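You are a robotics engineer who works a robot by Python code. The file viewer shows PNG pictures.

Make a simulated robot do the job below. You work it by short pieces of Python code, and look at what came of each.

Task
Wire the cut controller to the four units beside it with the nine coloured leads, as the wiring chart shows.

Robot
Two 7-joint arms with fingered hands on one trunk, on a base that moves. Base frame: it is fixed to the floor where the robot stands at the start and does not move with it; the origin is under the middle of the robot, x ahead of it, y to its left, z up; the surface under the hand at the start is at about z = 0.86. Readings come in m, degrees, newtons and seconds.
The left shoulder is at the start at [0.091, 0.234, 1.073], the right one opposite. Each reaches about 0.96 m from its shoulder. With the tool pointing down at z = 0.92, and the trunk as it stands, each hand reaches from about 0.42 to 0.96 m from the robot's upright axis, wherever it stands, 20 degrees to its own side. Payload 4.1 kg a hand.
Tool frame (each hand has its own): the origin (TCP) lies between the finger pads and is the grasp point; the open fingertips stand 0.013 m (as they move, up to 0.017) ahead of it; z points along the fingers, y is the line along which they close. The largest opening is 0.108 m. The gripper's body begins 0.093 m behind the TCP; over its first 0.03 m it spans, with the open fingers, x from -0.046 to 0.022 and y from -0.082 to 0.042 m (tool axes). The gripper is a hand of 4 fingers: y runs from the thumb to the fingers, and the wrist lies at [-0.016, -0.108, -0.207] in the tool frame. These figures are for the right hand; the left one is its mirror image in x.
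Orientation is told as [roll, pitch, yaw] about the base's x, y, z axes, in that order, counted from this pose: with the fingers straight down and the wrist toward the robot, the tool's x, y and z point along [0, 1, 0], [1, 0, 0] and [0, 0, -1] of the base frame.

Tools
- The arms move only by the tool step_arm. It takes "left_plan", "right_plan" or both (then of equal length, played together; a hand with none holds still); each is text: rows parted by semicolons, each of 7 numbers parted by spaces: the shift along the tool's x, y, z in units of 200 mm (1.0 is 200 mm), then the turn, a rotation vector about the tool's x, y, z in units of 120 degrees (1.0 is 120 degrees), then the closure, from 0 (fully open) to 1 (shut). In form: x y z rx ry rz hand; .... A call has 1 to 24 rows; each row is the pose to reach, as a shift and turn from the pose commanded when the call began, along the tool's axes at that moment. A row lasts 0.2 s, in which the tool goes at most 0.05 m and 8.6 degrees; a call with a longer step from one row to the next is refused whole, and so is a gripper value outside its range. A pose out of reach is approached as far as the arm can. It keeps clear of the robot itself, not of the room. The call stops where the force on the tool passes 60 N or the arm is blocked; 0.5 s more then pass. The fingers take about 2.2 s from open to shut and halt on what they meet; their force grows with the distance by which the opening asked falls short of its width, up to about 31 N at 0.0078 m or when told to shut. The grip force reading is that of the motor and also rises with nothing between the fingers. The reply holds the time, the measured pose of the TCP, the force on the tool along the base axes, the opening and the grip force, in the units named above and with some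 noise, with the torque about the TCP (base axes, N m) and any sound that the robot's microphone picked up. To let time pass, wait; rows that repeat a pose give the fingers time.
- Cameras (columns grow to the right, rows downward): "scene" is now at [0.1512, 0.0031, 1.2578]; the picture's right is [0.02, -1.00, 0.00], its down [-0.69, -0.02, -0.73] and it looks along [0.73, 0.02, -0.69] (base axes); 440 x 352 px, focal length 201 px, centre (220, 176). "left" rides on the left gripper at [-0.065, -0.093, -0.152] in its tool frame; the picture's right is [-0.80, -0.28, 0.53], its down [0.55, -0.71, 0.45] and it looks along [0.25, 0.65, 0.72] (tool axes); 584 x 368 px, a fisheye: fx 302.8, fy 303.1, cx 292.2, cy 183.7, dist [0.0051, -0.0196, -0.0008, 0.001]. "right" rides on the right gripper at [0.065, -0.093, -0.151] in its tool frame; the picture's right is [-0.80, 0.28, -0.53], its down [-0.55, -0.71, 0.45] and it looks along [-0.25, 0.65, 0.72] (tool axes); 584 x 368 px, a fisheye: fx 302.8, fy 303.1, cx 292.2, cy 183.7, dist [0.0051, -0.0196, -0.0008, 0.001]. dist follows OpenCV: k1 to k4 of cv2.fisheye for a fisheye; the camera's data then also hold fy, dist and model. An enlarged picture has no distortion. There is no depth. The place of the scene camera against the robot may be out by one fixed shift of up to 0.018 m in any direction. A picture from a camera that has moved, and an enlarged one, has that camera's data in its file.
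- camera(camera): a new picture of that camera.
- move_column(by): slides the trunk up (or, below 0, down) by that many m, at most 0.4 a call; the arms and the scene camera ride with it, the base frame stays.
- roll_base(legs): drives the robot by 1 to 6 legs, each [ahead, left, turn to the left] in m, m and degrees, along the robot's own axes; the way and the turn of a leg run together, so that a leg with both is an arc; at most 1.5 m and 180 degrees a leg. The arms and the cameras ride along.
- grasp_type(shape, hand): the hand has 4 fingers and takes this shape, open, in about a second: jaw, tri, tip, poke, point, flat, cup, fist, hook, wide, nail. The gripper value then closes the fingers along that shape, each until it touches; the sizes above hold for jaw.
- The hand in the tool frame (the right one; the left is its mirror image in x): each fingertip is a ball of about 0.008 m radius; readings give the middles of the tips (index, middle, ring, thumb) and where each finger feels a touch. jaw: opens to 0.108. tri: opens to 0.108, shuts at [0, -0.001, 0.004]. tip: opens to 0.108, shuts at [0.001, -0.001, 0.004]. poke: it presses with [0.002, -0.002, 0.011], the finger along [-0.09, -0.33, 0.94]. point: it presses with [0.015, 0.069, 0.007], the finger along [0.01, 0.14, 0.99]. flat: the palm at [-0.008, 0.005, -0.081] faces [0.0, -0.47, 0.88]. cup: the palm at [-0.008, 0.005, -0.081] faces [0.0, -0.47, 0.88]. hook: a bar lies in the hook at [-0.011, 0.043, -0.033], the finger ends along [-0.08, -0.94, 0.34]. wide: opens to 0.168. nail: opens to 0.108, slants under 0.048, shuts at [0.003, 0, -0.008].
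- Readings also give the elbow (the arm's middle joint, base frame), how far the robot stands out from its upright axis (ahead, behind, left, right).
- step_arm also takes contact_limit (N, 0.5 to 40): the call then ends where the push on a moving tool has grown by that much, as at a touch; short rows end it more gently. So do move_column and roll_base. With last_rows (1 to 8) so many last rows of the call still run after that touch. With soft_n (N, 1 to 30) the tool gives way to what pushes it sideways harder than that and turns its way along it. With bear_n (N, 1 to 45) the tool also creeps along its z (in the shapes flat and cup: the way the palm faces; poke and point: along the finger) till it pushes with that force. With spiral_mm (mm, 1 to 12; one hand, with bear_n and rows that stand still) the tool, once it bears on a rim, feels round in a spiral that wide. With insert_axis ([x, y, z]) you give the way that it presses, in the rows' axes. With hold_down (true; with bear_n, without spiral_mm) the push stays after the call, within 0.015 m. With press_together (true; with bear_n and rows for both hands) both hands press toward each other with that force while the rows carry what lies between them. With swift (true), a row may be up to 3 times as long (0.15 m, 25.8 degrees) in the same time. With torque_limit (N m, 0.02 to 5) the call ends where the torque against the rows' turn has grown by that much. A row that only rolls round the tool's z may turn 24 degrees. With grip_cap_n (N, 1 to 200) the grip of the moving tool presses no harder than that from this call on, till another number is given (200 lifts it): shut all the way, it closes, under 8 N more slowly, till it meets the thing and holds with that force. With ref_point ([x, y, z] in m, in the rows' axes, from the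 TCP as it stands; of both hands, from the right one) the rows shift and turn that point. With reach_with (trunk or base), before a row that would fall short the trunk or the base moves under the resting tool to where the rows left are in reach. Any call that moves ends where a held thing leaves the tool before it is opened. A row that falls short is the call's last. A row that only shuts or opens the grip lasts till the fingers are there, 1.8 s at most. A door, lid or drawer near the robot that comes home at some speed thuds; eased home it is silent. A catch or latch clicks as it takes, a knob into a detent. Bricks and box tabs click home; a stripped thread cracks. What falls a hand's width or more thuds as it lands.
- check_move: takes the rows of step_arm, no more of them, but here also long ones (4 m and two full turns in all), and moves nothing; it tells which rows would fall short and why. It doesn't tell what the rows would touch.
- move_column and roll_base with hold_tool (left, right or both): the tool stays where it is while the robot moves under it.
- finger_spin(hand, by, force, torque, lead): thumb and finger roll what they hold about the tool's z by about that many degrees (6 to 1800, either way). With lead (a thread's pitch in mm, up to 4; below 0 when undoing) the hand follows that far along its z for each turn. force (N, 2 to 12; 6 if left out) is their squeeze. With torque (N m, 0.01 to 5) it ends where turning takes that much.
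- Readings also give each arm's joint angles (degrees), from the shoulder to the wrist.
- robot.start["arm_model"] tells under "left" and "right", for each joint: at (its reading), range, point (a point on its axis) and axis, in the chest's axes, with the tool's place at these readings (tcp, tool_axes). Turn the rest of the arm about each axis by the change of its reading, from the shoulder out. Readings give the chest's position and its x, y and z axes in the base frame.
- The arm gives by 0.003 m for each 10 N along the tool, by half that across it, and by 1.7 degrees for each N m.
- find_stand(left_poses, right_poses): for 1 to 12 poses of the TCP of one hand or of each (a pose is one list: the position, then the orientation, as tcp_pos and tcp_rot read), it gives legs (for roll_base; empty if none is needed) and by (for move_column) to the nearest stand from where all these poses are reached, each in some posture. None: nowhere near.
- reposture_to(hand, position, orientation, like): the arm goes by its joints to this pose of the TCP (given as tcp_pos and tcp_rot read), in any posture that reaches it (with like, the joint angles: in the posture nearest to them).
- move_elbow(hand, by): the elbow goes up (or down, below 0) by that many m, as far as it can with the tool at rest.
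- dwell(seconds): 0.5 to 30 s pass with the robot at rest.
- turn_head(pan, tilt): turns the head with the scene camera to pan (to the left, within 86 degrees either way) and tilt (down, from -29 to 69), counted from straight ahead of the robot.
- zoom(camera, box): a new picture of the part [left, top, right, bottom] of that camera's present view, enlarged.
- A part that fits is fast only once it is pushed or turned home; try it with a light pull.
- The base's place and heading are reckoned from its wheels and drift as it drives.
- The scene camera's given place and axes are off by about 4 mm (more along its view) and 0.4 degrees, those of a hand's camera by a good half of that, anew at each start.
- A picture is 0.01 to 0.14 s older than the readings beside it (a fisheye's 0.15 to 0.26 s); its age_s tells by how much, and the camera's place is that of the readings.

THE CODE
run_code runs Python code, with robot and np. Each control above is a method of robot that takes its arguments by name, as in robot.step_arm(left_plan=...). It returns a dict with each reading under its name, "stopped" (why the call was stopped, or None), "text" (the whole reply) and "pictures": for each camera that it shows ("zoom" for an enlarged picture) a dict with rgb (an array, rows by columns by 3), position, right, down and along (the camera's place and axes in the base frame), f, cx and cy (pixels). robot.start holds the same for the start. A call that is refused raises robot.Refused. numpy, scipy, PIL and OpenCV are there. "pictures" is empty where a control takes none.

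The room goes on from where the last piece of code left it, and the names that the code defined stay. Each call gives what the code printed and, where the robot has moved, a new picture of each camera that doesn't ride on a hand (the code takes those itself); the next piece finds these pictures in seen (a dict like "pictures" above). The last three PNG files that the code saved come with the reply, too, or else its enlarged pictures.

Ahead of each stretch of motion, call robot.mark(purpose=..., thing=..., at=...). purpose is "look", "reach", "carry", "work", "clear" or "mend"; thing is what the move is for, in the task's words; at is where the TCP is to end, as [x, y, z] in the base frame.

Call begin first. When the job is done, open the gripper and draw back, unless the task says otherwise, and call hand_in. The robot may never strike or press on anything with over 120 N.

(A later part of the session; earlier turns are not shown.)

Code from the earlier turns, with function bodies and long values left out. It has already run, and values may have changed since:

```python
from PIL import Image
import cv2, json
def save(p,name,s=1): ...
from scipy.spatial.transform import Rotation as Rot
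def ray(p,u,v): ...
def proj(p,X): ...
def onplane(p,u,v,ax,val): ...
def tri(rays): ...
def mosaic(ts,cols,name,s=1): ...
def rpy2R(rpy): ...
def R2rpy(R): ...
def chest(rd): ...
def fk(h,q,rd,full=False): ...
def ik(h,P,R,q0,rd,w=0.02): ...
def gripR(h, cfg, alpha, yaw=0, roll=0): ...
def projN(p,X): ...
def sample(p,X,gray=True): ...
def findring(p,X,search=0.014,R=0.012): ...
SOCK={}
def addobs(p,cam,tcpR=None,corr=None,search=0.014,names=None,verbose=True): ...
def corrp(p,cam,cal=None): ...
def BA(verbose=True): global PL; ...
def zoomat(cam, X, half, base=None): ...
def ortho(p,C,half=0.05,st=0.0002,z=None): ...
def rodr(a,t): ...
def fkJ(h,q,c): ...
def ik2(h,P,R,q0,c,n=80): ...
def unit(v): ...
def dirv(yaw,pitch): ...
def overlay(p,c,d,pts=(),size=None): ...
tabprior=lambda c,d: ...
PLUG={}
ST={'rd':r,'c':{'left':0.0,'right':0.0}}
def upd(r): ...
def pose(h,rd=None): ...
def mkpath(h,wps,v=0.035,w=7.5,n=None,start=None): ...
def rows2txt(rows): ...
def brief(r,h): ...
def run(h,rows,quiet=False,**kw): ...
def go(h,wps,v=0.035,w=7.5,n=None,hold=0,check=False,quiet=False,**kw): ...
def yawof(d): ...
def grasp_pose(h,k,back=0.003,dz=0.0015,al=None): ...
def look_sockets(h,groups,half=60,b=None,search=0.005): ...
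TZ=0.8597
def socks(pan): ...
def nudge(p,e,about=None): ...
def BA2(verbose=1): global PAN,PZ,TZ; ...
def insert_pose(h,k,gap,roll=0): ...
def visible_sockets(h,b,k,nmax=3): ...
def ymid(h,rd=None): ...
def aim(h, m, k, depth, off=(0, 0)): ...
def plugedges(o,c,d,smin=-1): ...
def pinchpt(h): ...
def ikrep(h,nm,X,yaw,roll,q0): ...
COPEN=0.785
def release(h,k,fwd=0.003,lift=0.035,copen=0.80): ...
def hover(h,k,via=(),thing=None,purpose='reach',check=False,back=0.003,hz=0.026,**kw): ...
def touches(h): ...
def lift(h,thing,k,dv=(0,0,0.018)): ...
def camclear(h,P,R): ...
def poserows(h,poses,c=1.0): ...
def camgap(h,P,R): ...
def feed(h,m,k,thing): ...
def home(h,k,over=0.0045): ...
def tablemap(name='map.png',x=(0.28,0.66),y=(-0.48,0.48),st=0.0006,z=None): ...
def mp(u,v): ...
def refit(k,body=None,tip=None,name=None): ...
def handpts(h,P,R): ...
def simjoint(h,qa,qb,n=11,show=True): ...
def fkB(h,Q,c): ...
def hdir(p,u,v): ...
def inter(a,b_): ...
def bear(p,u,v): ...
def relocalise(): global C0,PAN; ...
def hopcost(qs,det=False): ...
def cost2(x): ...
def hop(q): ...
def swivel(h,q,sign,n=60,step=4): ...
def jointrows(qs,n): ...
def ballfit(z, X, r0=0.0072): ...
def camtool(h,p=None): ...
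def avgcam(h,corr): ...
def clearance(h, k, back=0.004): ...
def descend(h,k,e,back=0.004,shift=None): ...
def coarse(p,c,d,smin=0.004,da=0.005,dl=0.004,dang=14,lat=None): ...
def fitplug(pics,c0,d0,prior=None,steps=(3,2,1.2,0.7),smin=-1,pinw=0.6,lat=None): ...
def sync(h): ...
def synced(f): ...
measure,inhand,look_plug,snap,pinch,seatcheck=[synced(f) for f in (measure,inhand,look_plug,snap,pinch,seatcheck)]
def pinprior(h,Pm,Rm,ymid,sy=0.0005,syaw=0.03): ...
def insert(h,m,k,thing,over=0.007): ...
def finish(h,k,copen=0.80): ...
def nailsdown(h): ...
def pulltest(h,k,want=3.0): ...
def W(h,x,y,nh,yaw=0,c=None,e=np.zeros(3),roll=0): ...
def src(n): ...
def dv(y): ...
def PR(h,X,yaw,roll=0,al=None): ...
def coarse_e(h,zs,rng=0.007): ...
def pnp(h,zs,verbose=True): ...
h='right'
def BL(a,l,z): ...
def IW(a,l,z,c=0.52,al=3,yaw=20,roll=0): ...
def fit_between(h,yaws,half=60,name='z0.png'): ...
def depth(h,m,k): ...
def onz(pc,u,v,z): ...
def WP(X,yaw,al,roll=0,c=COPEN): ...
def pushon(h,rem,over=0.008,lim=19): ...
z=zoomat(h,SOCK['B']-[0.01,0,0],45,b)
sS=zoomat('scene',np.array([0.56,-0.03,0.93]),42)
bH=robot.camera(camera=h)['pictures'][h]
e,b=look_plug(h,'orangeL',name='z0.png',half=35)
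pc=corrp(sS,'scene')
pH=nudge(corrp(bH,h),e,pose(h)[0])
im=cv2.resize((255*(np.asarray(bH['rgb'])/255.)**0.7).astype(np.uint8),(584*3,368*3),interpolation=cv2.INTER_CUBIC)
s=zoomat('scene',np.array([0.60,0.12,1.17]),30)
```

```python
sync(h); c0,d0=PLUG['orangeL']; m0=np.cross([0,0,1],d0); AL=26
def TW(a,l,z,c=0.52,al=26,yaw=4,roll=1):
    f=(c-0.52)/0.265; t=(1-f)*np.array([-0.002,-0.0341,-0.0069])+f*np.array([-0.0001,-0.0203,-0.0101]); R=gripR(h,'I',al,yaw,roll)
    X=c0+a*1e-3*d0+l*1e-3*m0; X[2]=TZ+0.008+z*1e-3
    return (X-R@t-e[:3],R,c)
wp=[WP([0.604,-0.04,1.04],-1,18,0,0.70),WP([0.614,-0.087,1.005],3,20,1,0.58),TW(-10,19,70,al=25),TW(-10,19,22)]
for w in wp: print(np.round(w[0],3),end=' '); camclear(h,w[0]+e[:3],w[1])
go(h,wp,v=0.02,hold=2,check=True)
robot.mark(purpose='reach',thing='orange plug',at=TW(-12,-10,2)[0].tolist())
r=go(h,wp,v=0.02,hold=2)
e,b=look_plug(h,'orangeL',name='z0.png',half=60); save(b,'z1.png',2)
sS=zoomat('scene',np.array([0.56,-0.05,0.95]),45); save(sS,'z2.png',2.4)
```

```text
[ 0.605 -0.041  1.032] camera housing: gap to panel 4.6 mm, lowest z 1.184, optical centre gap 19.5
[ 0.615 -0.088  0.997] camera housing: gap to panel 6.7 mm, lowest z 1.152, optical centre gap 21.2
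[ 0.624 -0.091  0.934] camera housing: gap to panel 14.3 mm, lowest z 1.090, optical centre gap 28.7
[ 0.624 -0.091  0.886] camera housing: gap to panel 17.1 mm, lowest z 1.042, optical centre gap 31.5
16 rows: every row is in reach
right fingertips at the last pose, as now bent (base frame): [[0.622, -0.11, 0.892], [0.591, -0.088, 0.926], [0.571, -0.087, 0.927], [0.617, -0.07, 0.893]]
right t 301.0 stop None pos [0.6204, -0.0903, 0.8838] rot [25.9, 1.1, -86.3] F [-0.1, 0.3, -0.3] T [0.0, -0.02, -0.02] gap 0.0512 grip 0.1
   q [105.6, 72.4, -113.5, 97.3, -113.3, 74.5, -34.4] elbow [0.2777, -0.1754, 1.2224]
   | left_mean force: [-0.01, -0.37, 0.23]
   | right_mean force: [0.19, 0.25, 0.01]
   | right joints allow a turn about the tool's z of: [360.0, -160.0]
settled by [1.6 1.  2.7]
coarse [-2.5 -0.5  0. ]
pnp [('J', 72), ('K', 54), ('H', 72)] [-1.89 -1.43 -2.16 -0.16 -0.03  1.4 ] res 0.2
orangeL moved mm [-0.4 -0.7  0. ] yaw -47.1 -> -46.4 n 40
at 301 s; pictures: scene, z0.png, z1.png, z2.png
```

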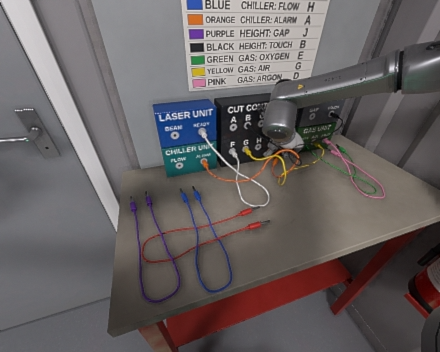

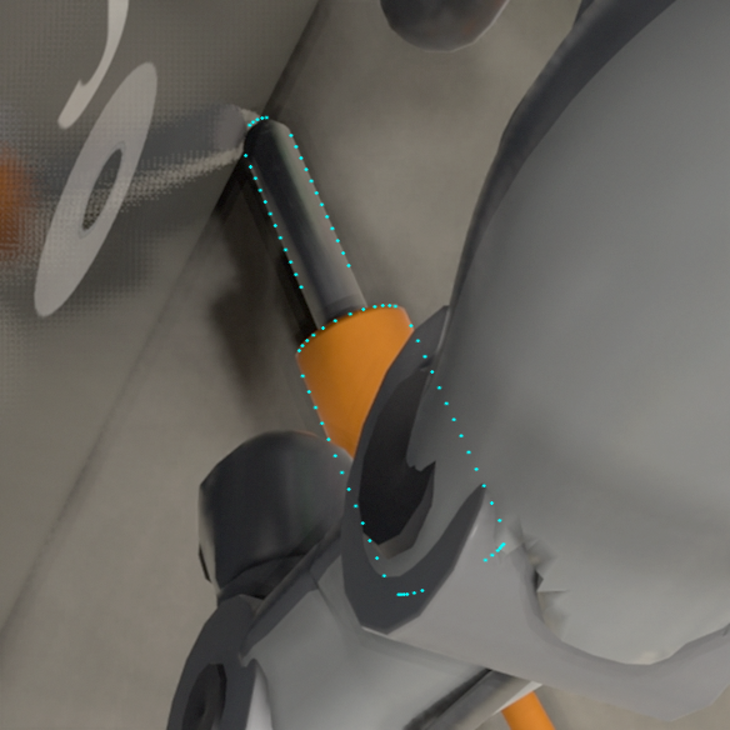

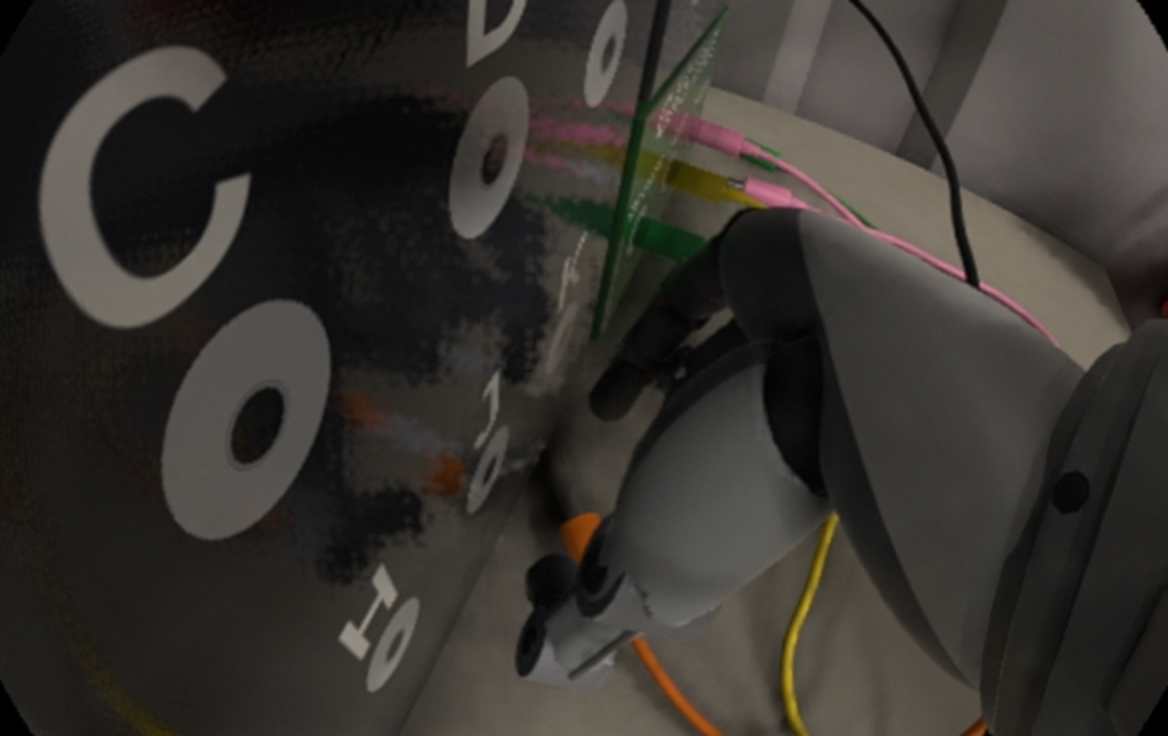

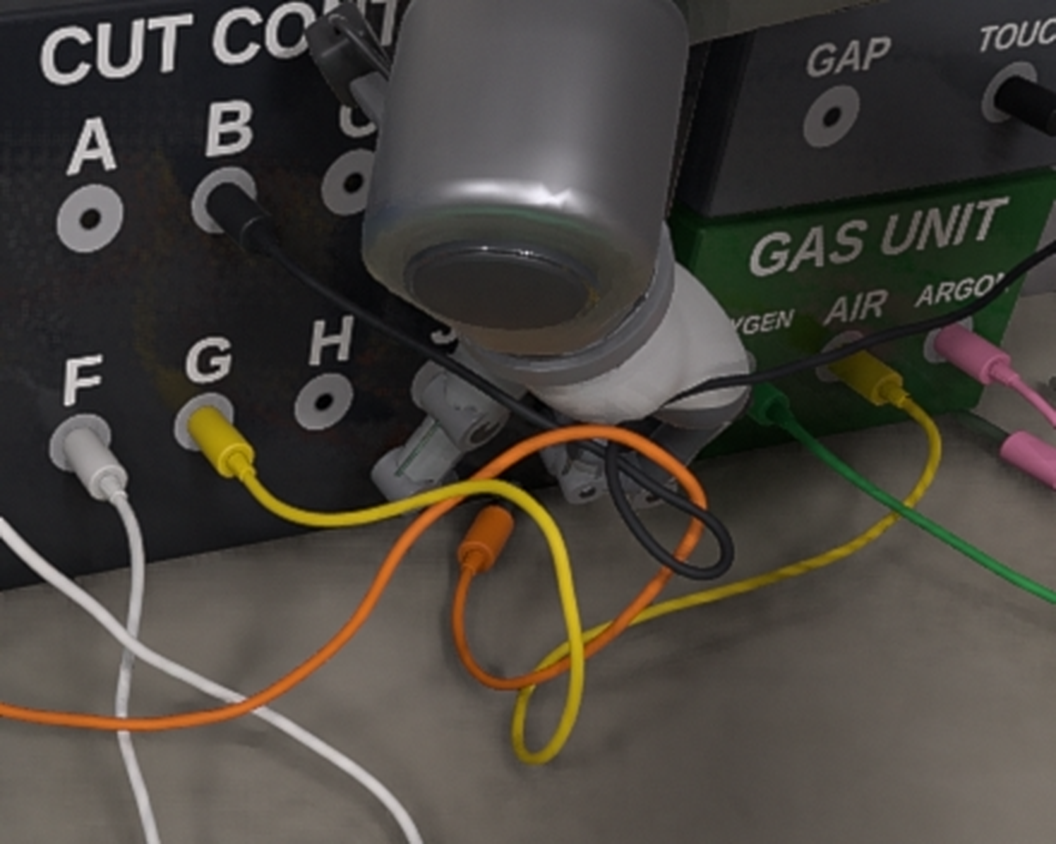

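```python
sync(h); c0,d0=PLUG['orangeL']; m0=np.cross([0,0,1],d0)
wp=[TW(-10,18.5,8),TW(-10,16.5,3),TW(-10.5,6,2.5,c=0.58,yaw=-3,roll=0.5),TW(-11,-3,2.5,c=0.65,yaw=-10,roll=0,al=26.5),TW(-11.5,-12,2.5,c=0.72,yaw=-17,roll=0,al=27)]
for w in wp: print(np.round(w[0],3),end=' '); camclear(h,w[0]+e[:3],w[1])
r=go(h,wp,v=0.006,w=4,hold=1,contact_limit=4)
AL=27; c,d,n=fit_between(h,(-55,-42,-30),half=70)
sS=zoomat('scene',np.array([0.56,-0.07,0.92]),36); save(sS,'z2.png',2.4)
```

```text
[ 0.622 -0.089  0.873] camera housing: gap to panel 18.1 mm, lowest z 1.028, optical centre gap 32.5
[ 0.621 -0.091  0.868] camera housing: gap to panel 19.6 mm, lowest z 1.023, optical centre gap 33.9
[ 0.609 -0.095  0.867] camera housing: gap to panel 21.3 mm, lowest z 1.021, optical centre gap 34.8
[ 0.598 -0.098  0.867] camera housing: gap to panel 21.9 mm, lowest z 1.019, optical centre gap 34.9
[ 0.589 -0.1    0.866] camera housing: gap to panel 20.6 mm, lowest z 1.018, optical centre gap 34.1
right t 304.1 stop None pos [0.5894, -0.0999, 0.8635] rot [27.1, 0.2, -107.1] F [-0.4, 0.3, 0.6] T [-0.01, 0.01, 0.03] gap 0.0316 grip 0.0
   q [103.9, 67.6, -114.6, 96.1, -108.7, 86.8, -15.1] elbow [0.3013, -0.1566, 1.2153]
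   | right joints allow a turn about the tool's z of: [340.0, -150.0]
settled by [ 0.1 -1.5  1.1]
ahead 4.8 lateral -3.8 yaw -35.2 (hand -17.1) n 53
at 304 s; pictures: scene, z0.png, z2.png
```

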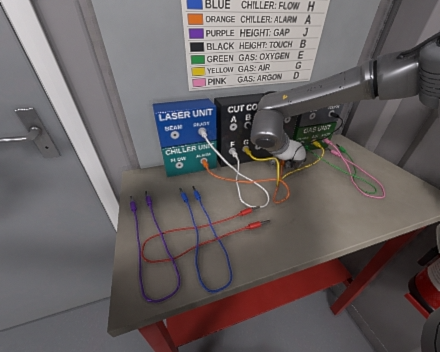

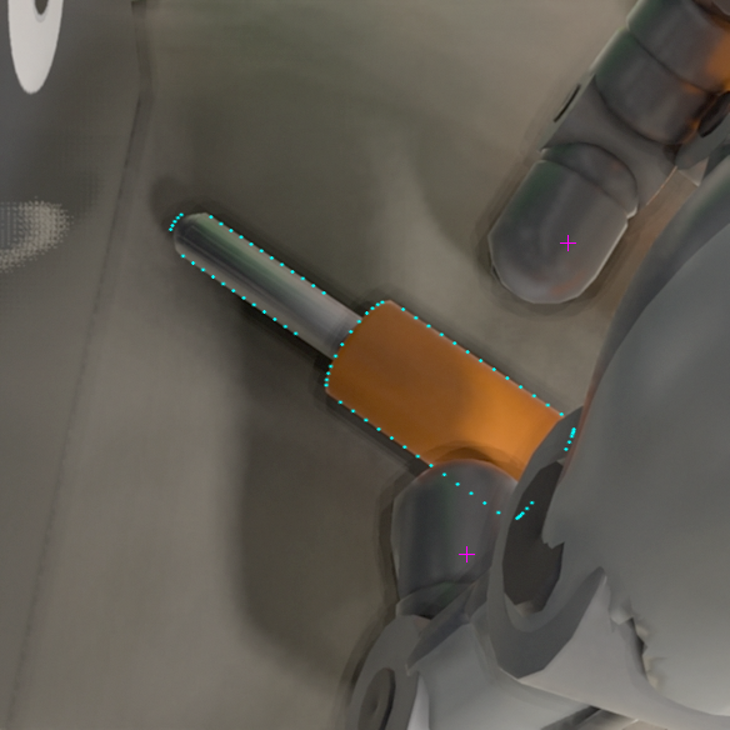

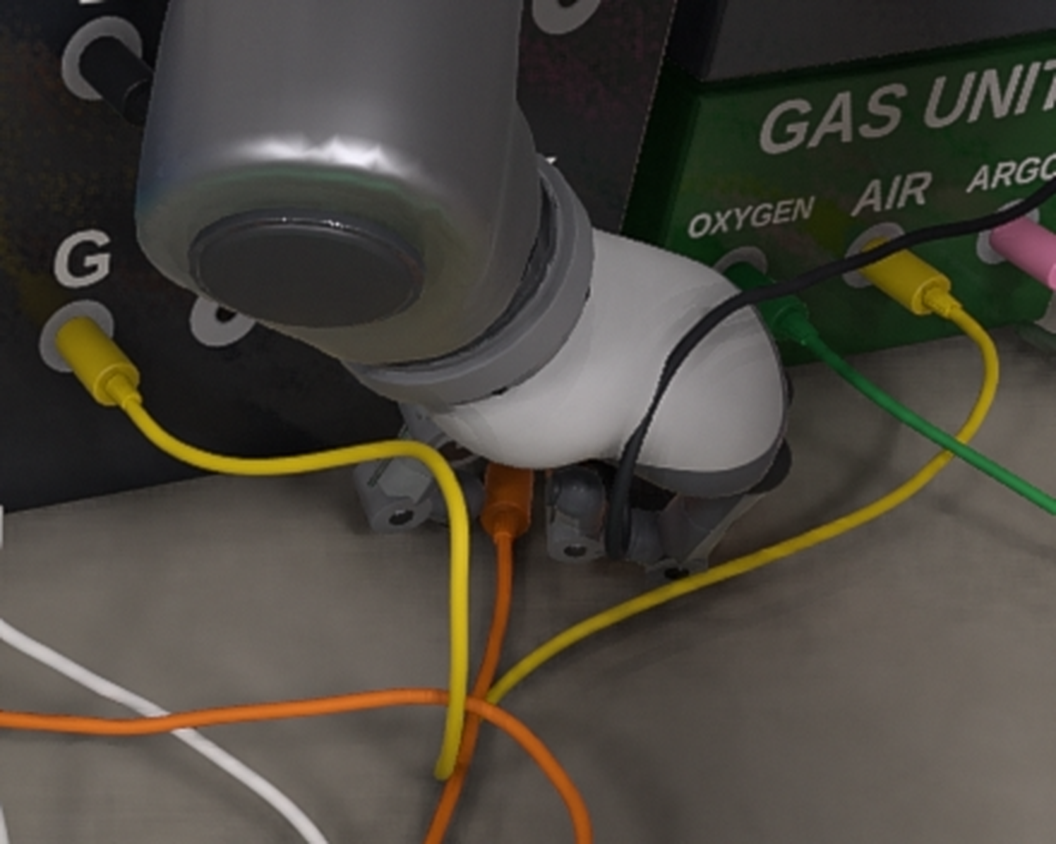

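```python
sync(h); Pm,Rm=pose(h)
sh=Rm.T@np.array([-0.001,0.0,-0.001]); rv=Rm.T@[0,0,-7.0]
camclear(h,Pm+e[:3],Rot.from_euler('z',-7,degrees=True).as_matrix()@Rm)
r=run(h,np.array([np.r_[sh*0.5,rv*0.5,0.76]]+[np.r_[sh,rv,COPEN]]*4),bear_n=3)
print(nailsdown(h))
if nailsdown(h):
    r=run(h,np.array([np.r_[0,0,0,0,0,0,1.0]]*4),bear_n=3,grip_cap_n=5)
    lift(h,'orange plug','A',dv=(-0.005,0.002,0.018))
sS=zoomat('scene',np.array([0.52,-0.02,0.92]),55); save(sS,'z2.png',2.4)
```

```text
camera housing: gap to panel 8.9 mm, lowest z 1.017, optical centre gap 23.4
right t 305.4 stop None pos [0.5899, -0.1007, 0.8603] rot [27.1, 0.2, -113.8] F [-0.2, -0.6, 3.8] T [0.0, 0.02, 0.05] gap 0.0232 grip 0.1
   q [102.8, 65.4, -114.0, 92.5, -105.6, 89.9, -11.5] elbow [0.3102, -0.1456, 1.2126]
   | left_mean force: [0.28, 0.02, -0.15]
   | right_mean force: [0.04, -0.33, 1.88]
   | right_touch: [[-0.0031, 0.0148, 0.0004], -, -, [-0.0057, -0.0149, -0.0009]]
   | right joints allow a turn about the tool's z of: [200.0, -150.0]
True
right t 306.8 stop None pos [0.5899, -0.1004, 0.86] rot [27.1, 0.2, -113.8] F [0.5, -0.3, 3.1] T [0.04, 0.02, 0.02] gap 0.01 grip 5.1
   q [102.8, 65.3, -114.0, 92.5, -105.6, 89.9, -11.5] elbow [0.3126, -0.1468, 1.2069]
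   | left_mean force: [0.08, 0.38, -0.01]
   | right_mean force: [-0.46, -0.5, 3.76]
   | right_touch: [[0.002, 0.0073, -0.0053], -, -, [-0.0006, -0.0079, -0.007]]
   | right joints allow a turn about the tool's z of: [200.0, -150.0]
right t 308.1 stop None pos [0.5855, -0.0989, 0.8774] rot [27.1, 0.2, -113.8] F [-0.7, 0.1, -0.6] T [0.02, -0.01, 0.03] gap 0.0072 grip 11.8
   q [104.5, 66.4, -113.5, 93.8, -104.9, 91.5, -12.0] elbow [0.3086, -0.1527, 1.2171]
   | right_touch: [[0.0034, 0.0056, -0.0075], -, -, [-0.0003, -0.0079, -0.0075]]
   | right joints allow a turn about the tool's z of: [200.0, -140.0]
settled by [-1.4 -0.2  2.3]
held: ahead of pinch 4.2, below 2.8 mm, alpha 27.7, yaw 3.9, n 48 tips [ 0.0038  0.0103 -0.0058] [ 0.001  -0.0128 -0.0098]
at 308 s; pictures: scene, z0.png, z2.png
```

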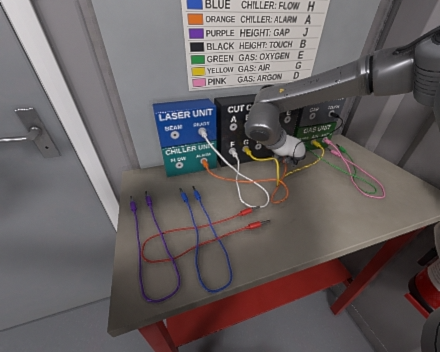

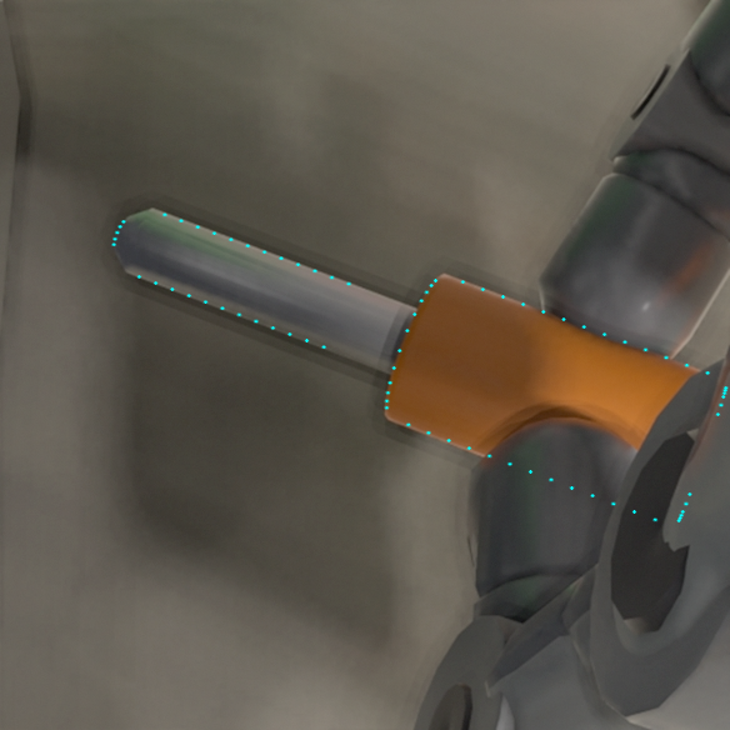

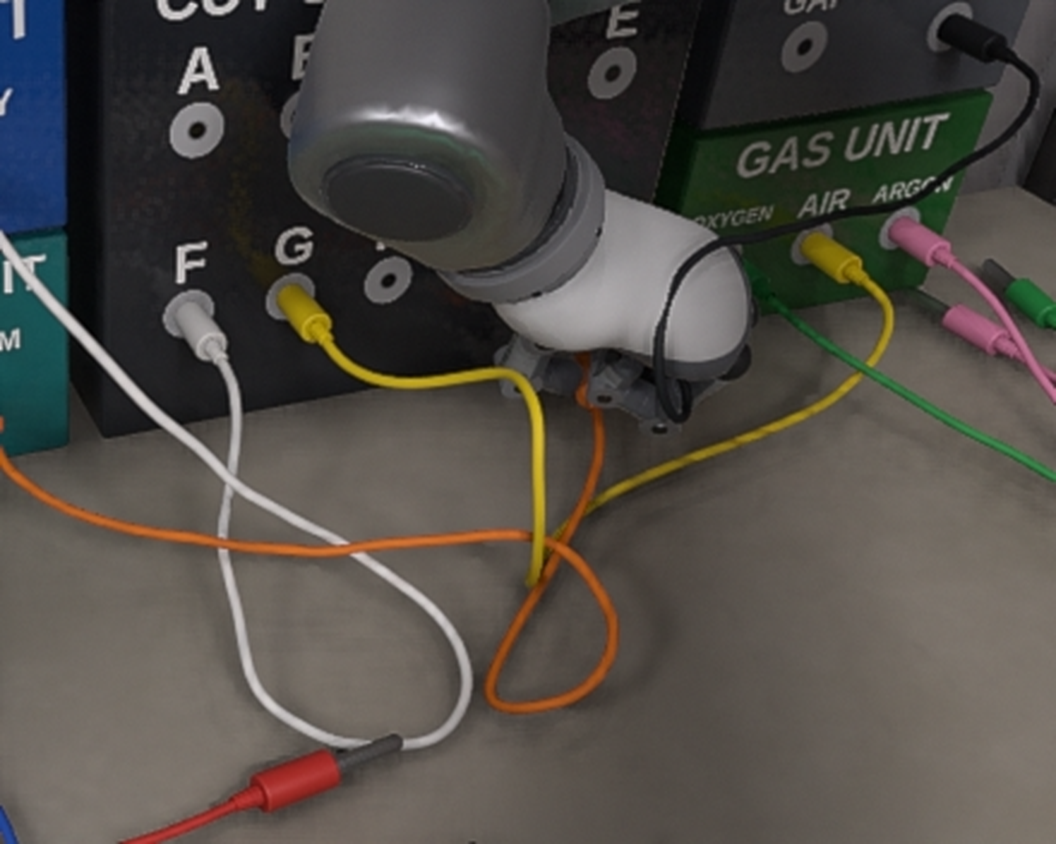

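```python
PLUG.pop('orangeL',None); sync(h)
wp=[PR(h,[0.581,-0.100,0.925],-12),PR(h,[0.579,-0.095,0.975],0),PR(h,[0.578,-0.075,1.025],4)]
for w in wp: camclear(h,w[0],w[1])
r=go(h,wp,v=0.018,hold=1)
sS=zoomat('scene',np.array([0.54,-0.04,0.96]),55); save(sS,'z2.png',2.4)
inhand(h,'z0.png')
```

```text
camera housing: gap to panel 33.5 mm, lowest z 1.072, optical centre gap 46.6
camera housing: gap to panel 54.0 mm, lowest z 1.122, optical centre gap 67.9
camera housing: gap to panel 61.0 mm, lowest z 1.172, optical centre gap 75.3
right t 310.8 stop None pos [0.5816, -0.0749, 1.0136] rot [26.8, -0.3, -86.2] F [0.6, 0.5, -0.9] T [-0.06, -0.02, -0.03] gap 0.0076 grip 25.6
   q [118.4, 79.5, -109.3, 103.7, -107.6, 87.3, -41.4] elbow [0.2212, -0.1902, 1.2714]
   | right_touch: [[0.0025, 0.0065, -0.0069], -, -, [0.0021, -0.0077, -0.0079]]
   | right joints allow a turn about the tool's z of: [240.0, -90.0]
settled by [ 1.2 -1.   2.2]
held: ahead of pinch 4.2, below 3.5 mm, alpha 25.5, yaw 2.6, n 46 tips [ 0.0032  0.0111 -0.0078] [ 0.0022 -0.0126 -0.0087]
at 311 s; pictures: scene, z2.png, z0.png
```

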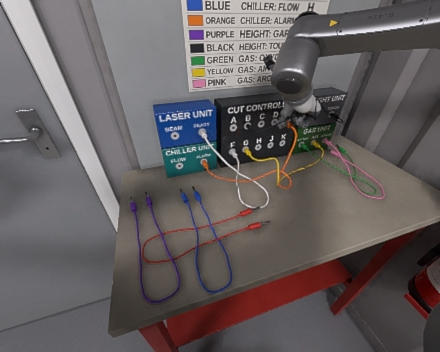

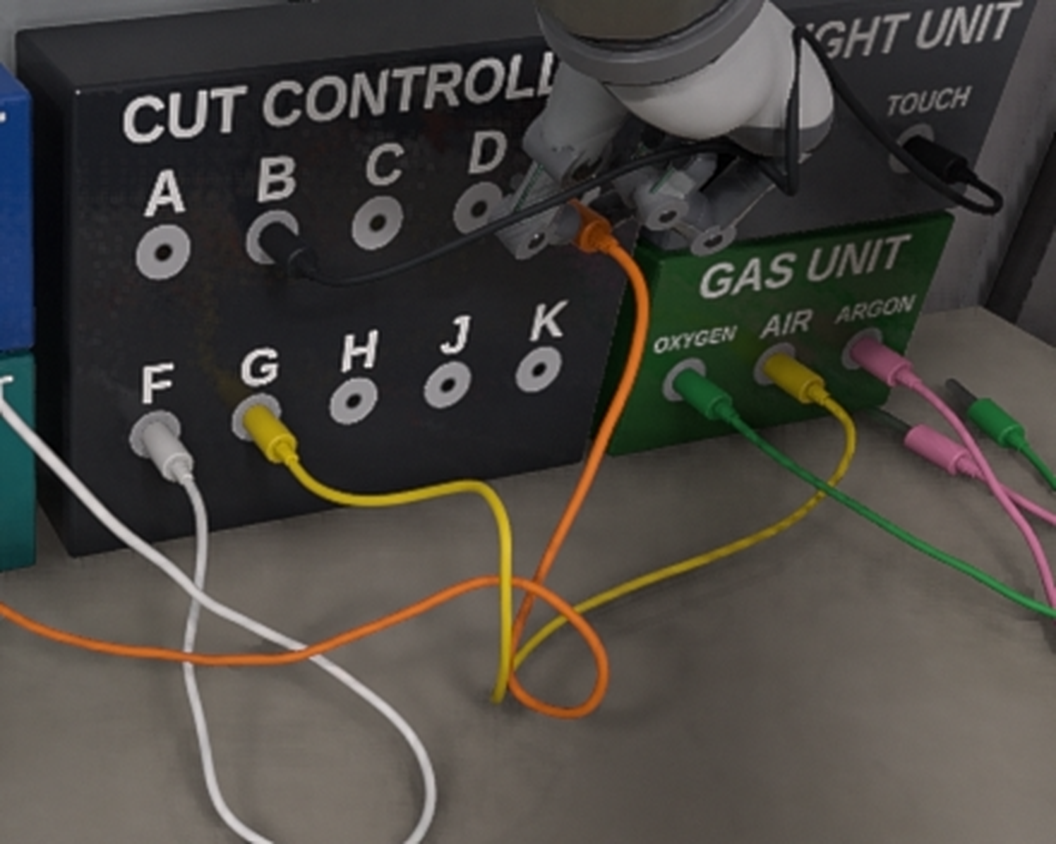

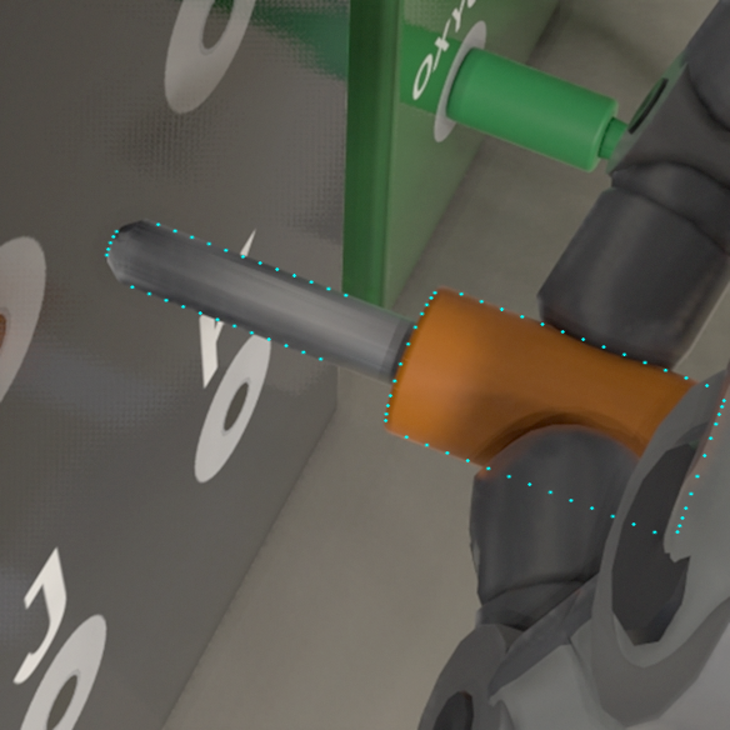

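```python
Pm,Rm=pose(h)
sS=zoomat('scene',Pm+[-0.045,-0.02,0.045],20); im=(255*(np.asarray(sS['rgb'])/255.)**0.6).astype(np.uint8); Image.fromarray(im).resize((1100,880),Image.LANCZOS).save('z2.png')
b=robot.camera(camera=h)['pictures'][h]; im=(255*(np.asarray(b['rgb'])/255.)**0.7).astype(np.uint8); Image.fromarray(im).resize((584*2,368*2),Image.LANCZOS).save('z1.png')
print(ST['rd']['right_fingertips'],[np.round(Pm+Rm@np.array(t),3) for t in ST['rd']['right_fingertips']])
```

```text
[[0.0032, 0.0111, -0.0078], [-0.0084, -0.0023, -0.0637], [-0.027, -0.0036, -0.0709], [0.0022, -0.0126, -0.0087]] [array([ 0.583, -0.087,  1.024]), array([ 0.546, -0.076,  1.069]), array([ 0.527, -0.076,  1.067]), array([ 0.58 , -0.063,  1.025])]
at 311 s; pictures: z2.png, z1.png
```

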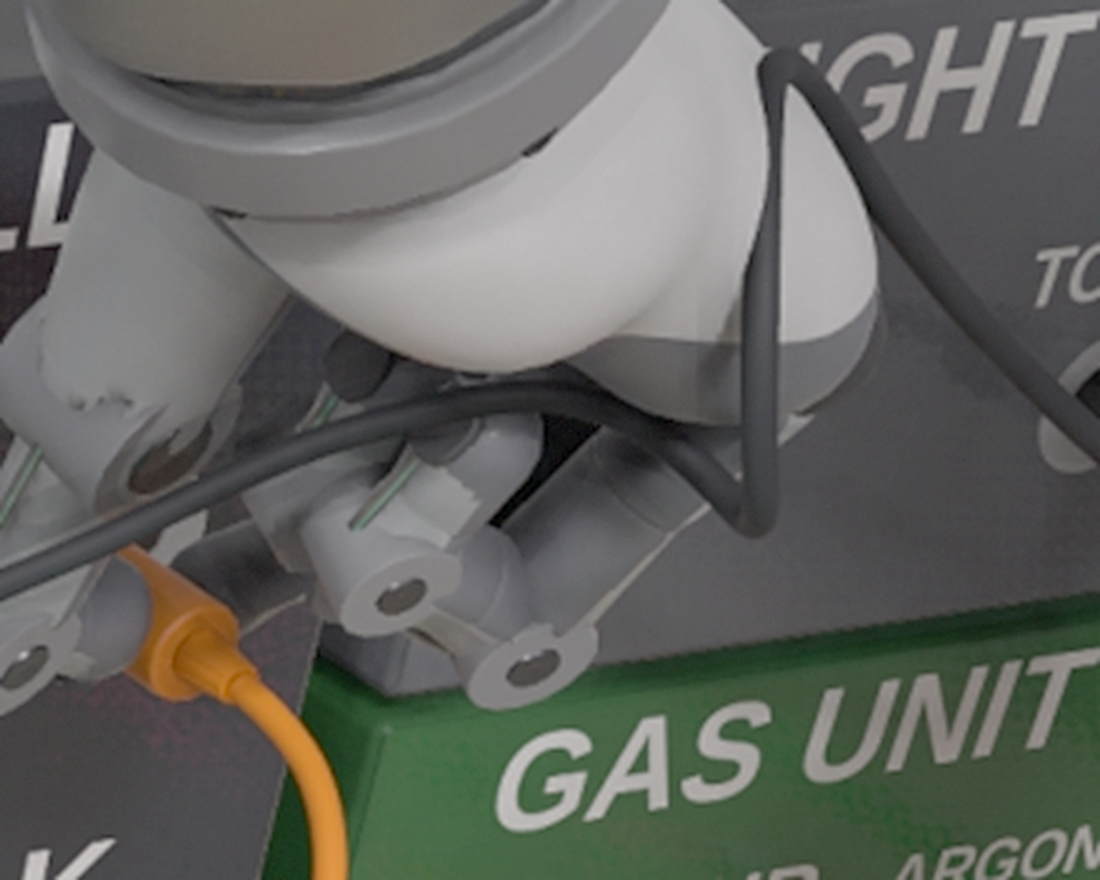

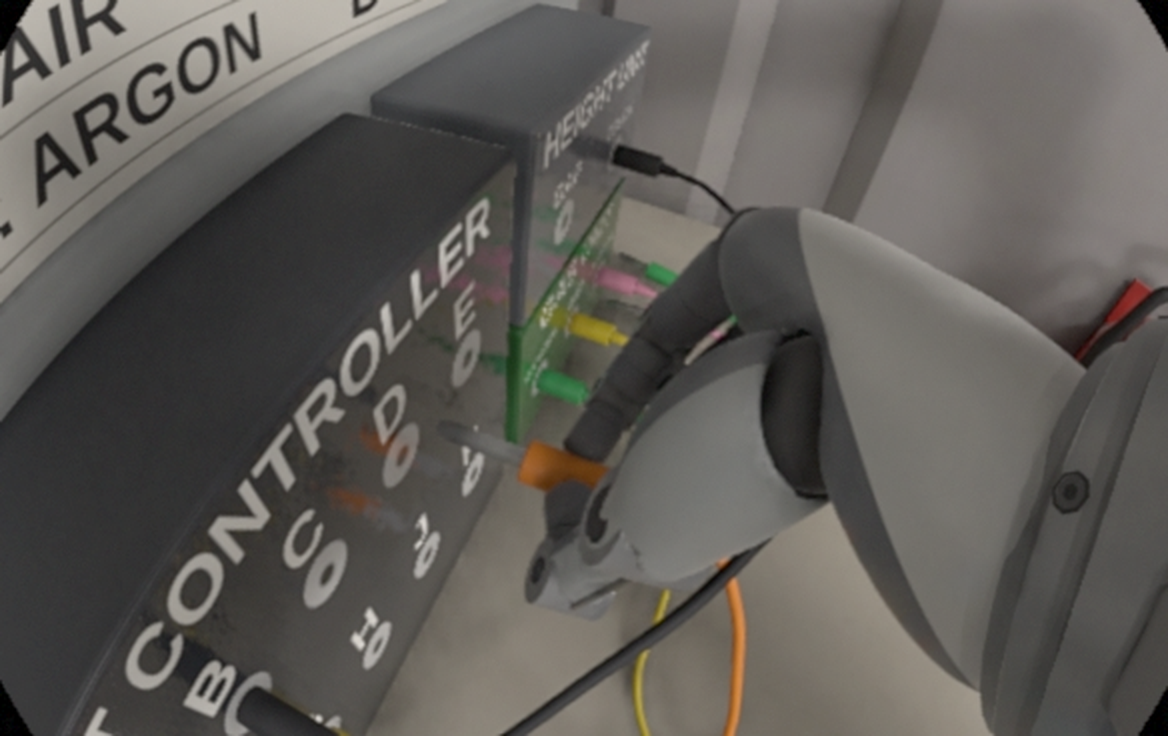

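```python
def tripoly(pS,ptsS,pH,polyH):
    poly=np.array(polyH,float); dense=np.vstack([np.linspace(poly[i],poly[i+1],30) for i in range(len(poly)-1)]); out=[]
    for u,v in ptsS:
        o,d=ray(pS,u,v); ts=np.arange(0.3,0.9,0.0005); X=o+ts[:,None]*d; uv=np.array([proj(pH,x) for x in X])
        D=np.linalg.norm(uv[:,None]-dense[None],axis=2).min(1); i=np.nanargmin(D); out.append((X[i],D[i]))
    return out
sync(h); Pm,Rm=pose(h); pS=corrp(sS,'scene'); pH=corrp(b,h); sc=sS['rgb'].shape[1]/1100
res=tripoly(pS,np.array([(0,590),(100,540),(200,492),(330,440),(400,417),(450,405),(540,395)])*sc,pH,np.array([(505,735),(580,685),(650,638),(710,590),(765,540),(790,510)])/2)
for X,D in res: print(np.round(X,3),round(D,1),'tool',np.round(Rm.T@(X-Pm)*1000))
for t in ST['rd']['right_fingertips']: print(proj(pS,Pm+Rm@np.array(t))/sc)
```

```text
[ 0.551 -0.028  1.044] 0.4 tool [-13. -50. -38.]
[ 0.545 -0.037  1.051] 0.1 tool [-16. -42. -48.]
[ 0.539 -0.045  1.059] 0.4 tool [-18. -33. -57.]
[ 0.532 -0.057  1.066] 0.1 tool [-21. -22. -67.]
[ 0.529 -0.064  1.069] 12.1 tool [-23. -15. -72.]
[ 0.527 -0.069  1.071] 23.6 tool [-24. -10. -74.]
[ 0.523 -0.079  1.073] 41.7 tool [-28.  -1. -78.]
[222.3555 581.0322]
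[392.0803 361.647 ]
[488.0093 433.6692]
[ 85.5751 608.9626]
at 311 s; pictures: none, as the robot has not moved
```

```python
wp=[PR(h,[0.583,-0.076,1.027],-16,al=34),PR(h,[0.590,-0.078,1.035],-36,al=41)]
for w in wp: camclear(h,w[0],w[1])
go(h,wp,hold=1,check=True)
robot.mark(purpose='mend',thing='black lead caught on the ring finger',at=wp[-1][0].tolist())
r=go(h,wp,v=0.018,w=6,hold=1)
sS=zoomat('scene',np.array([0.54,-0.06,1.0]),45); im=(255*(np.asarray(sS['rgb'])/255.)**0.6).astype(np.uint8); Image.fromarray(im).resize((1100,880),Image.LANCZOS).save('z2.png')
b=robot.camera(camera=h)['pictures'][h]; im=(255*(np.asarray(b['rgb'])/255.)**0.7).astype(np.uint8); Image.fromarray(im).resize((584*2,368*2),Image.LANCZOS).save('z1.png')
```

```text
camera housing: gap to panel 45.4 mm, lowest z 1.172, optical centre gap 56.5
camera housing: gap to panel 14.8 mm, lowest z 1.174, optical centre gap 31.6
9 rows: every row is in reach
right fingertips at the last pose, as now bent (base frame): [[0.582, -0.087, 1.035], [0.553, -0.05, 1.069], [0.539, -0.037, 1.063], [0.594, -0.068, 1.035]]
right t 313.3 stop None pos [0.592, -0.0806, 1.0268] rot [41.0, 0.0, -126.1] F [1.0, -0.1, -0.8] T [-0.01, 0.01, 0.01] gap 0.0069 grip 12.1
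   q [119.0, 63.2, -115.4, 90.8, -101.1, 105.1, -2.4] elbow [0.2955, -0.1127, 1.2819]
   | right_touch: [[0.0016, 0.0063, -0.0056], -, -, [0.001, -0.0069, -0.0068]]
   | right joints allow a turn about the tool's z of: [190.0, -150.0]
at 313 s; pictures: scene, z2.png, z1.png
```

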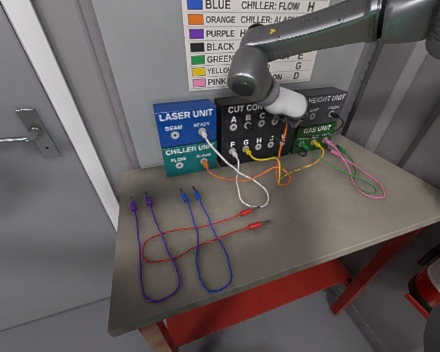

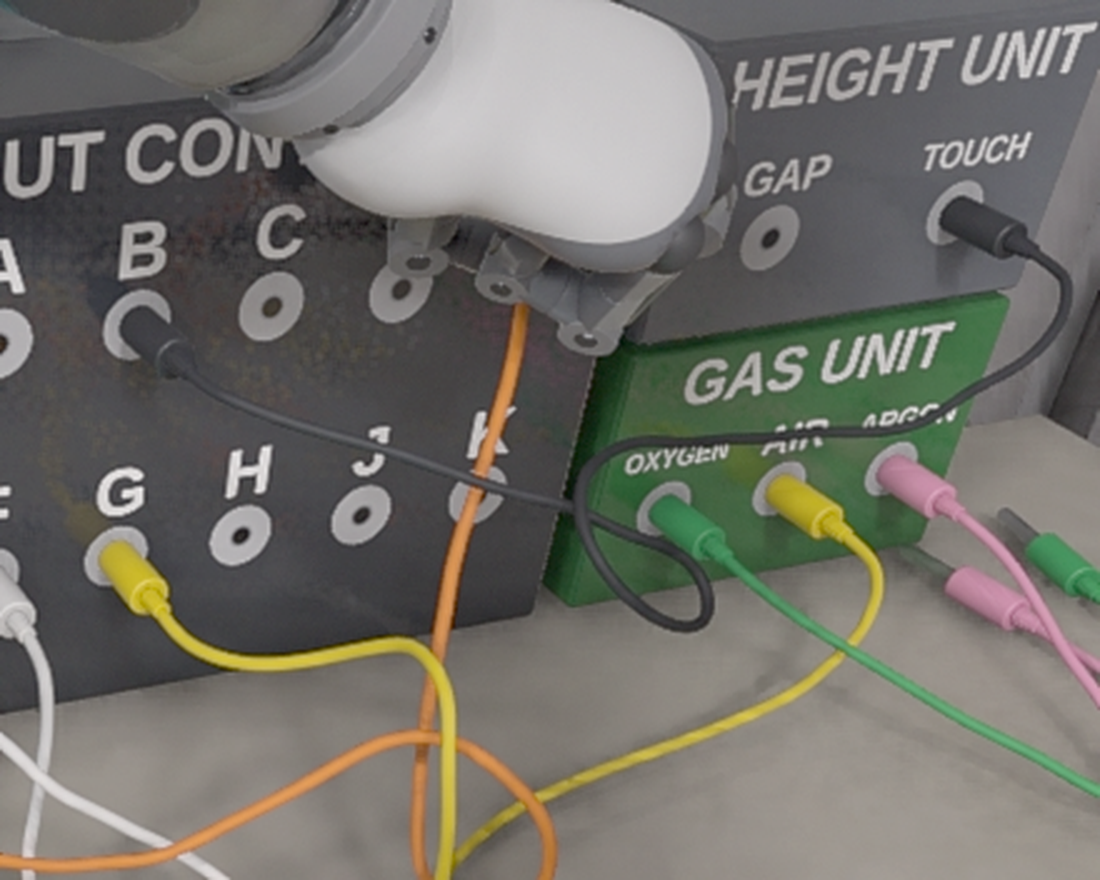

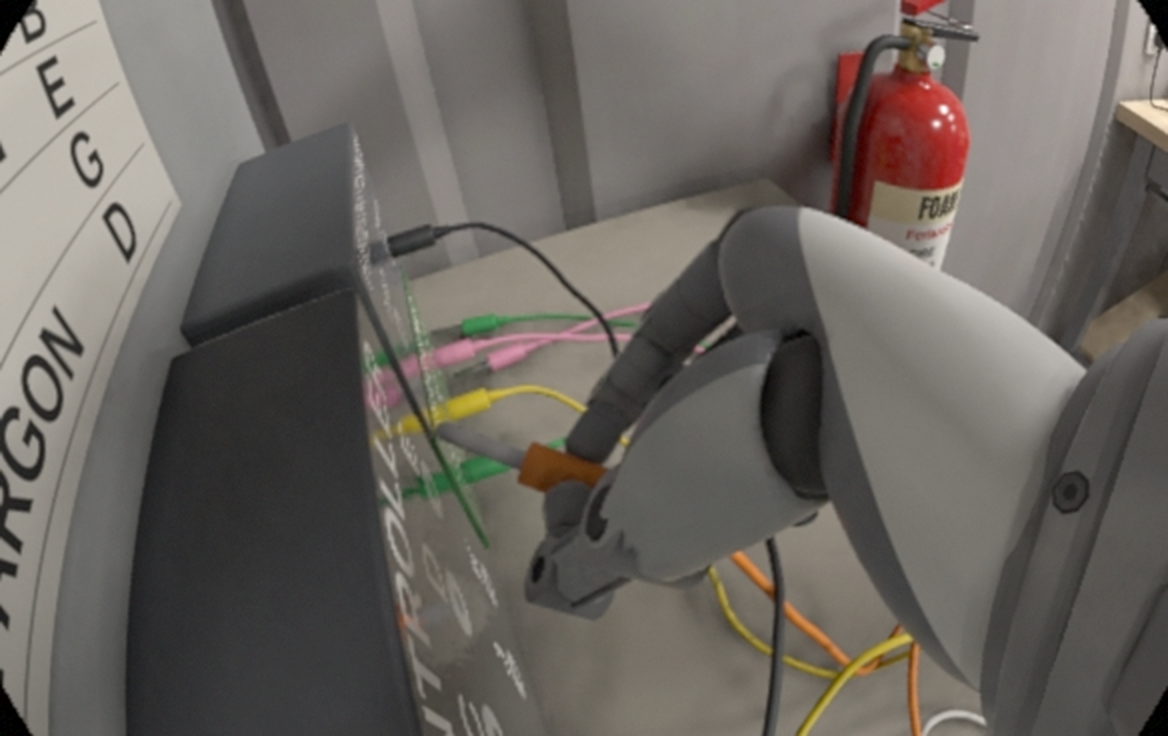

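```python
sync(h); AL=26
P,R=insert_pose(h,'A',0.008,roll=-6); print(P,R2rpy(R))
robot.mark(purpose='carry',thing='orange plug',at=P.tolist())
wp=[PR(h,[0.579,-0.025,1.042],-14,al=32),PR(h,[0.574,0.045,1.04],0,-4,al=27),(P+[-0.005,-0.002,0.012],R,1.0),(P,R,1.0)]
go(h,wp,v=0.02,hold=2,check=True)
r=go(h,wp,v=0.02,hold=2)
m=measure(h,'A'); camclear(h,*aim(h,m,'A',0.03))
sS=zoomat('scene',np.array([0.55,0.02,0.95]),50); save(sS,'z2.png',2.4)
```

```text
settled by [-0.8 -1.4  1.3]
[0.5836 0.0769 1.0012] [ 25.2841  -5.9838 -87.386 ]
14 rows: every row is in reach
right fingertips at the last pose, as now bent (base frame): [[0.584, 0.069, 1.009], [0.548, 0.085, 1.053], [0.528, 0.086, 1.052], [0.58, 0.093, 1.007]]
right t 316.7 stop None pos [0.5847, 0.0801, 0.9991] rot [25.3, -5.9, -87.3] F [-0.6, -0.1, -1.3] T [-0.01, 0.04, 0.0] gap 0.0077 grip 11.0
   q [120.6, 55.7, -109.5, 101.1, -100.2, 96.3, -24.5] elbow [0.316, -0.0643, 1.2963]
   | left_mean force: [-0.02, 0.19, -0.39]
   | right_mean force: [0.12, -0.47, -0.09]
   | right_touch: [[0.0014, 0.0057, -0.0062], -, -, [0.0008, -0.0065, -0.0079]]
   | right joints allow a turn about the tool's z of: [220.0, -120.0]
settled by [ 1.  -0.7  2.8]
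coarse [-2.5 -1.5 -3. ]
pnp [('A', 72), ('H', 72), ('C', 72), ('D', 72), ('E', 49), ('K', 72), ('H', 72), ('C', 72), ('D', 72), ('E', 69), ('K', 72), ('GAP', 48)] [-3.11 -0.78 -1.95  1.37  0.33  2.01] res 1.4
tool (array([ 0.0046, -0.0006, -0.0025]), array([0.9068, 0.0042, 0.4216])) n 47 | tip-socket mm [-9.    3.8  -1.72] yaw,pitch 2.6 0.47
camera housing: gap to panel 4.9 mm, lowest z 1.148, optical centre gap 18.9
at 317 s; pictures: scene, z0.png, z2.png
```

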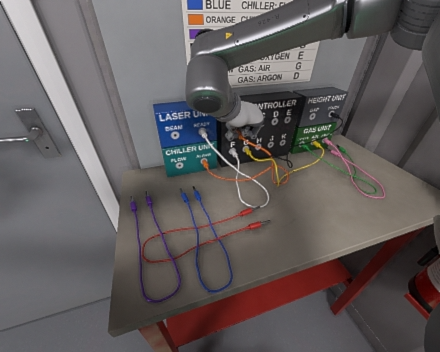

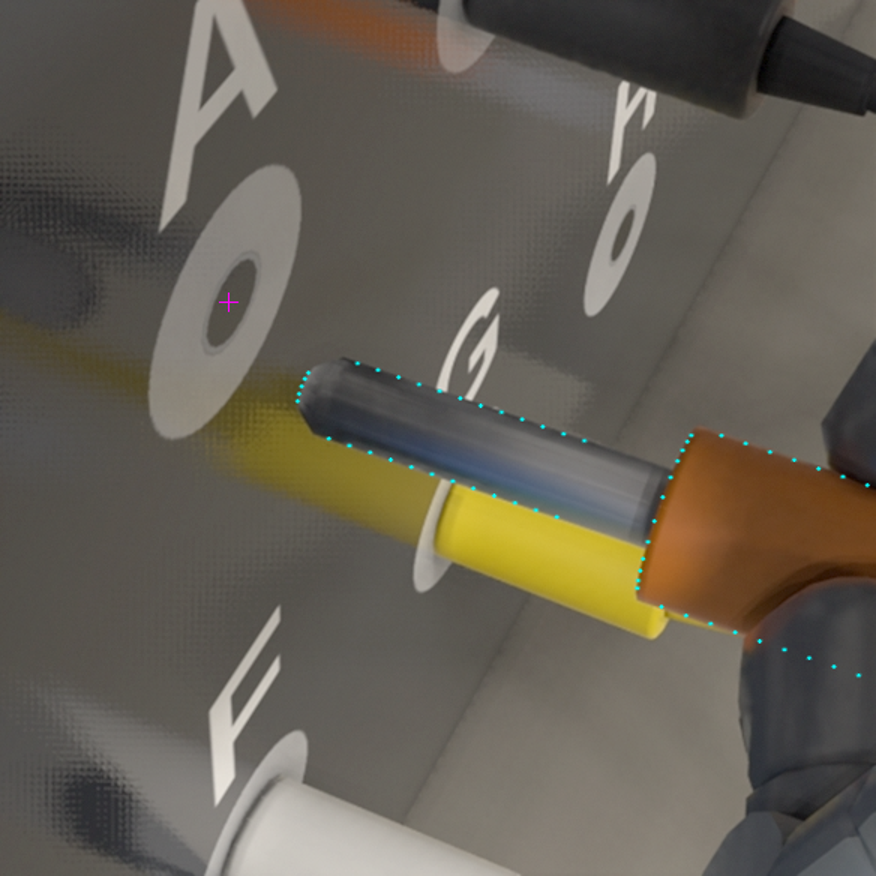

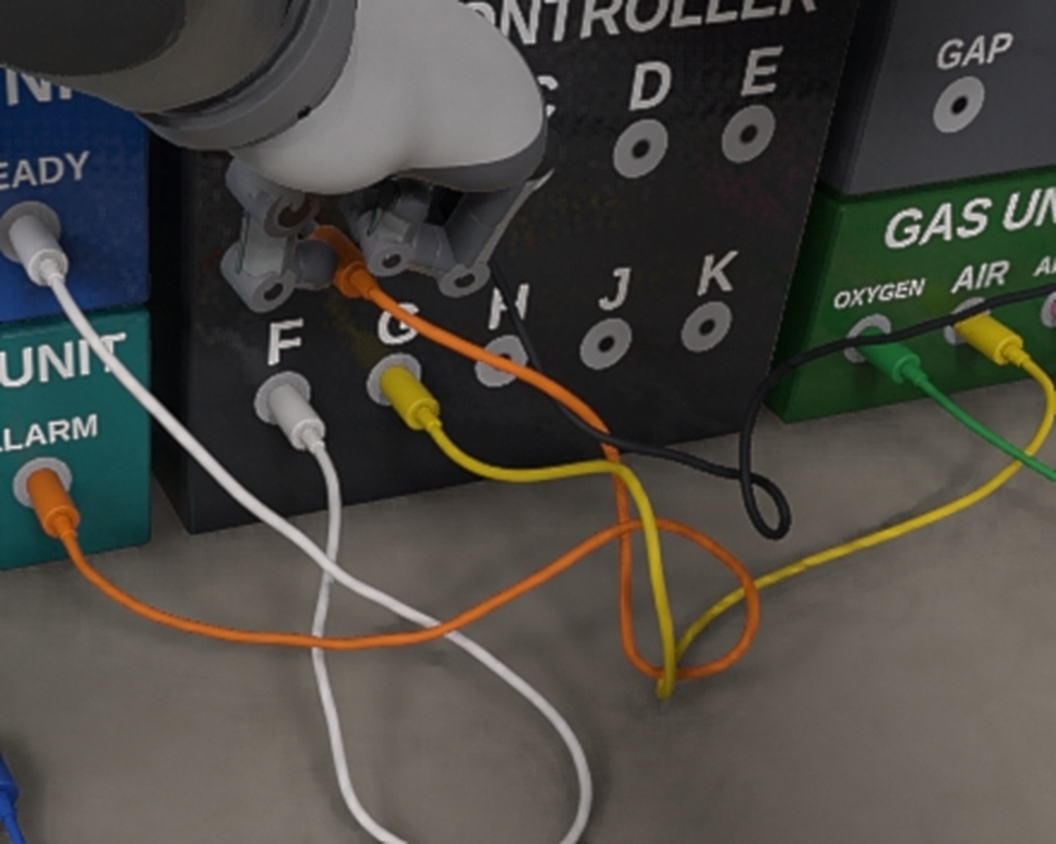

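```python
ok=insert(h,m,'A','orange plug'); print(ok); depth(h,m,'A')
s=zoomat('scene',SOCK['A']-[0.02,0,0],20); save(s,'z2.png',2)
```

```text
right t 319.0 stop None pos [0.6041, 0.0773, 1.0021] rot [24.6, -6.1, -89.8] F [-3.1, -1.7, -1.4] T [0.0, -0.03, -0.03] gap 0.0069 grip 19.3
   q [119.6, 53.5, -109.5, 95.3, -99.5, 97.1, -26.7] elbow [0.3263, -0.0513, 1.2935]
   | right_touch: [[0.0031, 0.0062, -0.006], -, -, [0.0012, -0.0051, -0.0086]]
   | right joints allow a turn about the tool's z of: [220.0, -120.0]
depth by readings 9.5 mm
lean 0.0 cam gap 50.0
right t 321.8 stop None pos [0.6261, 0.0768, 1.0024] rot [25.0, -6.0, -90.0] F [-15.2, -2.5, -3.0] T [-0.01, -0.07, -0.06] gap 0.0065 grip 25.4
   q [118.8, 51.7, -110.3, 90.5, -99.8, 95.3, -29.1] elbow [0.3357, -0.0465, 1.2911]
   | left_mean force: [-0.33, -0.17, 0.01]
   | right_mean force: [-14.5, -2.32, -3.0]
   | right_touch: [[0.0014, 0.0061, -0.0044], -, -, [-0.0014, -0.0078, -0.0041]]
   | right joints allow a turn about the tool's z of: [220.0, -120.0]
   | heard: snap
settled by [-0.1 -0.   1.4]
True
depth est [31.5 -1.1 -0.3]
at 322 s; pictures: scene, z0.png, z2.png
```

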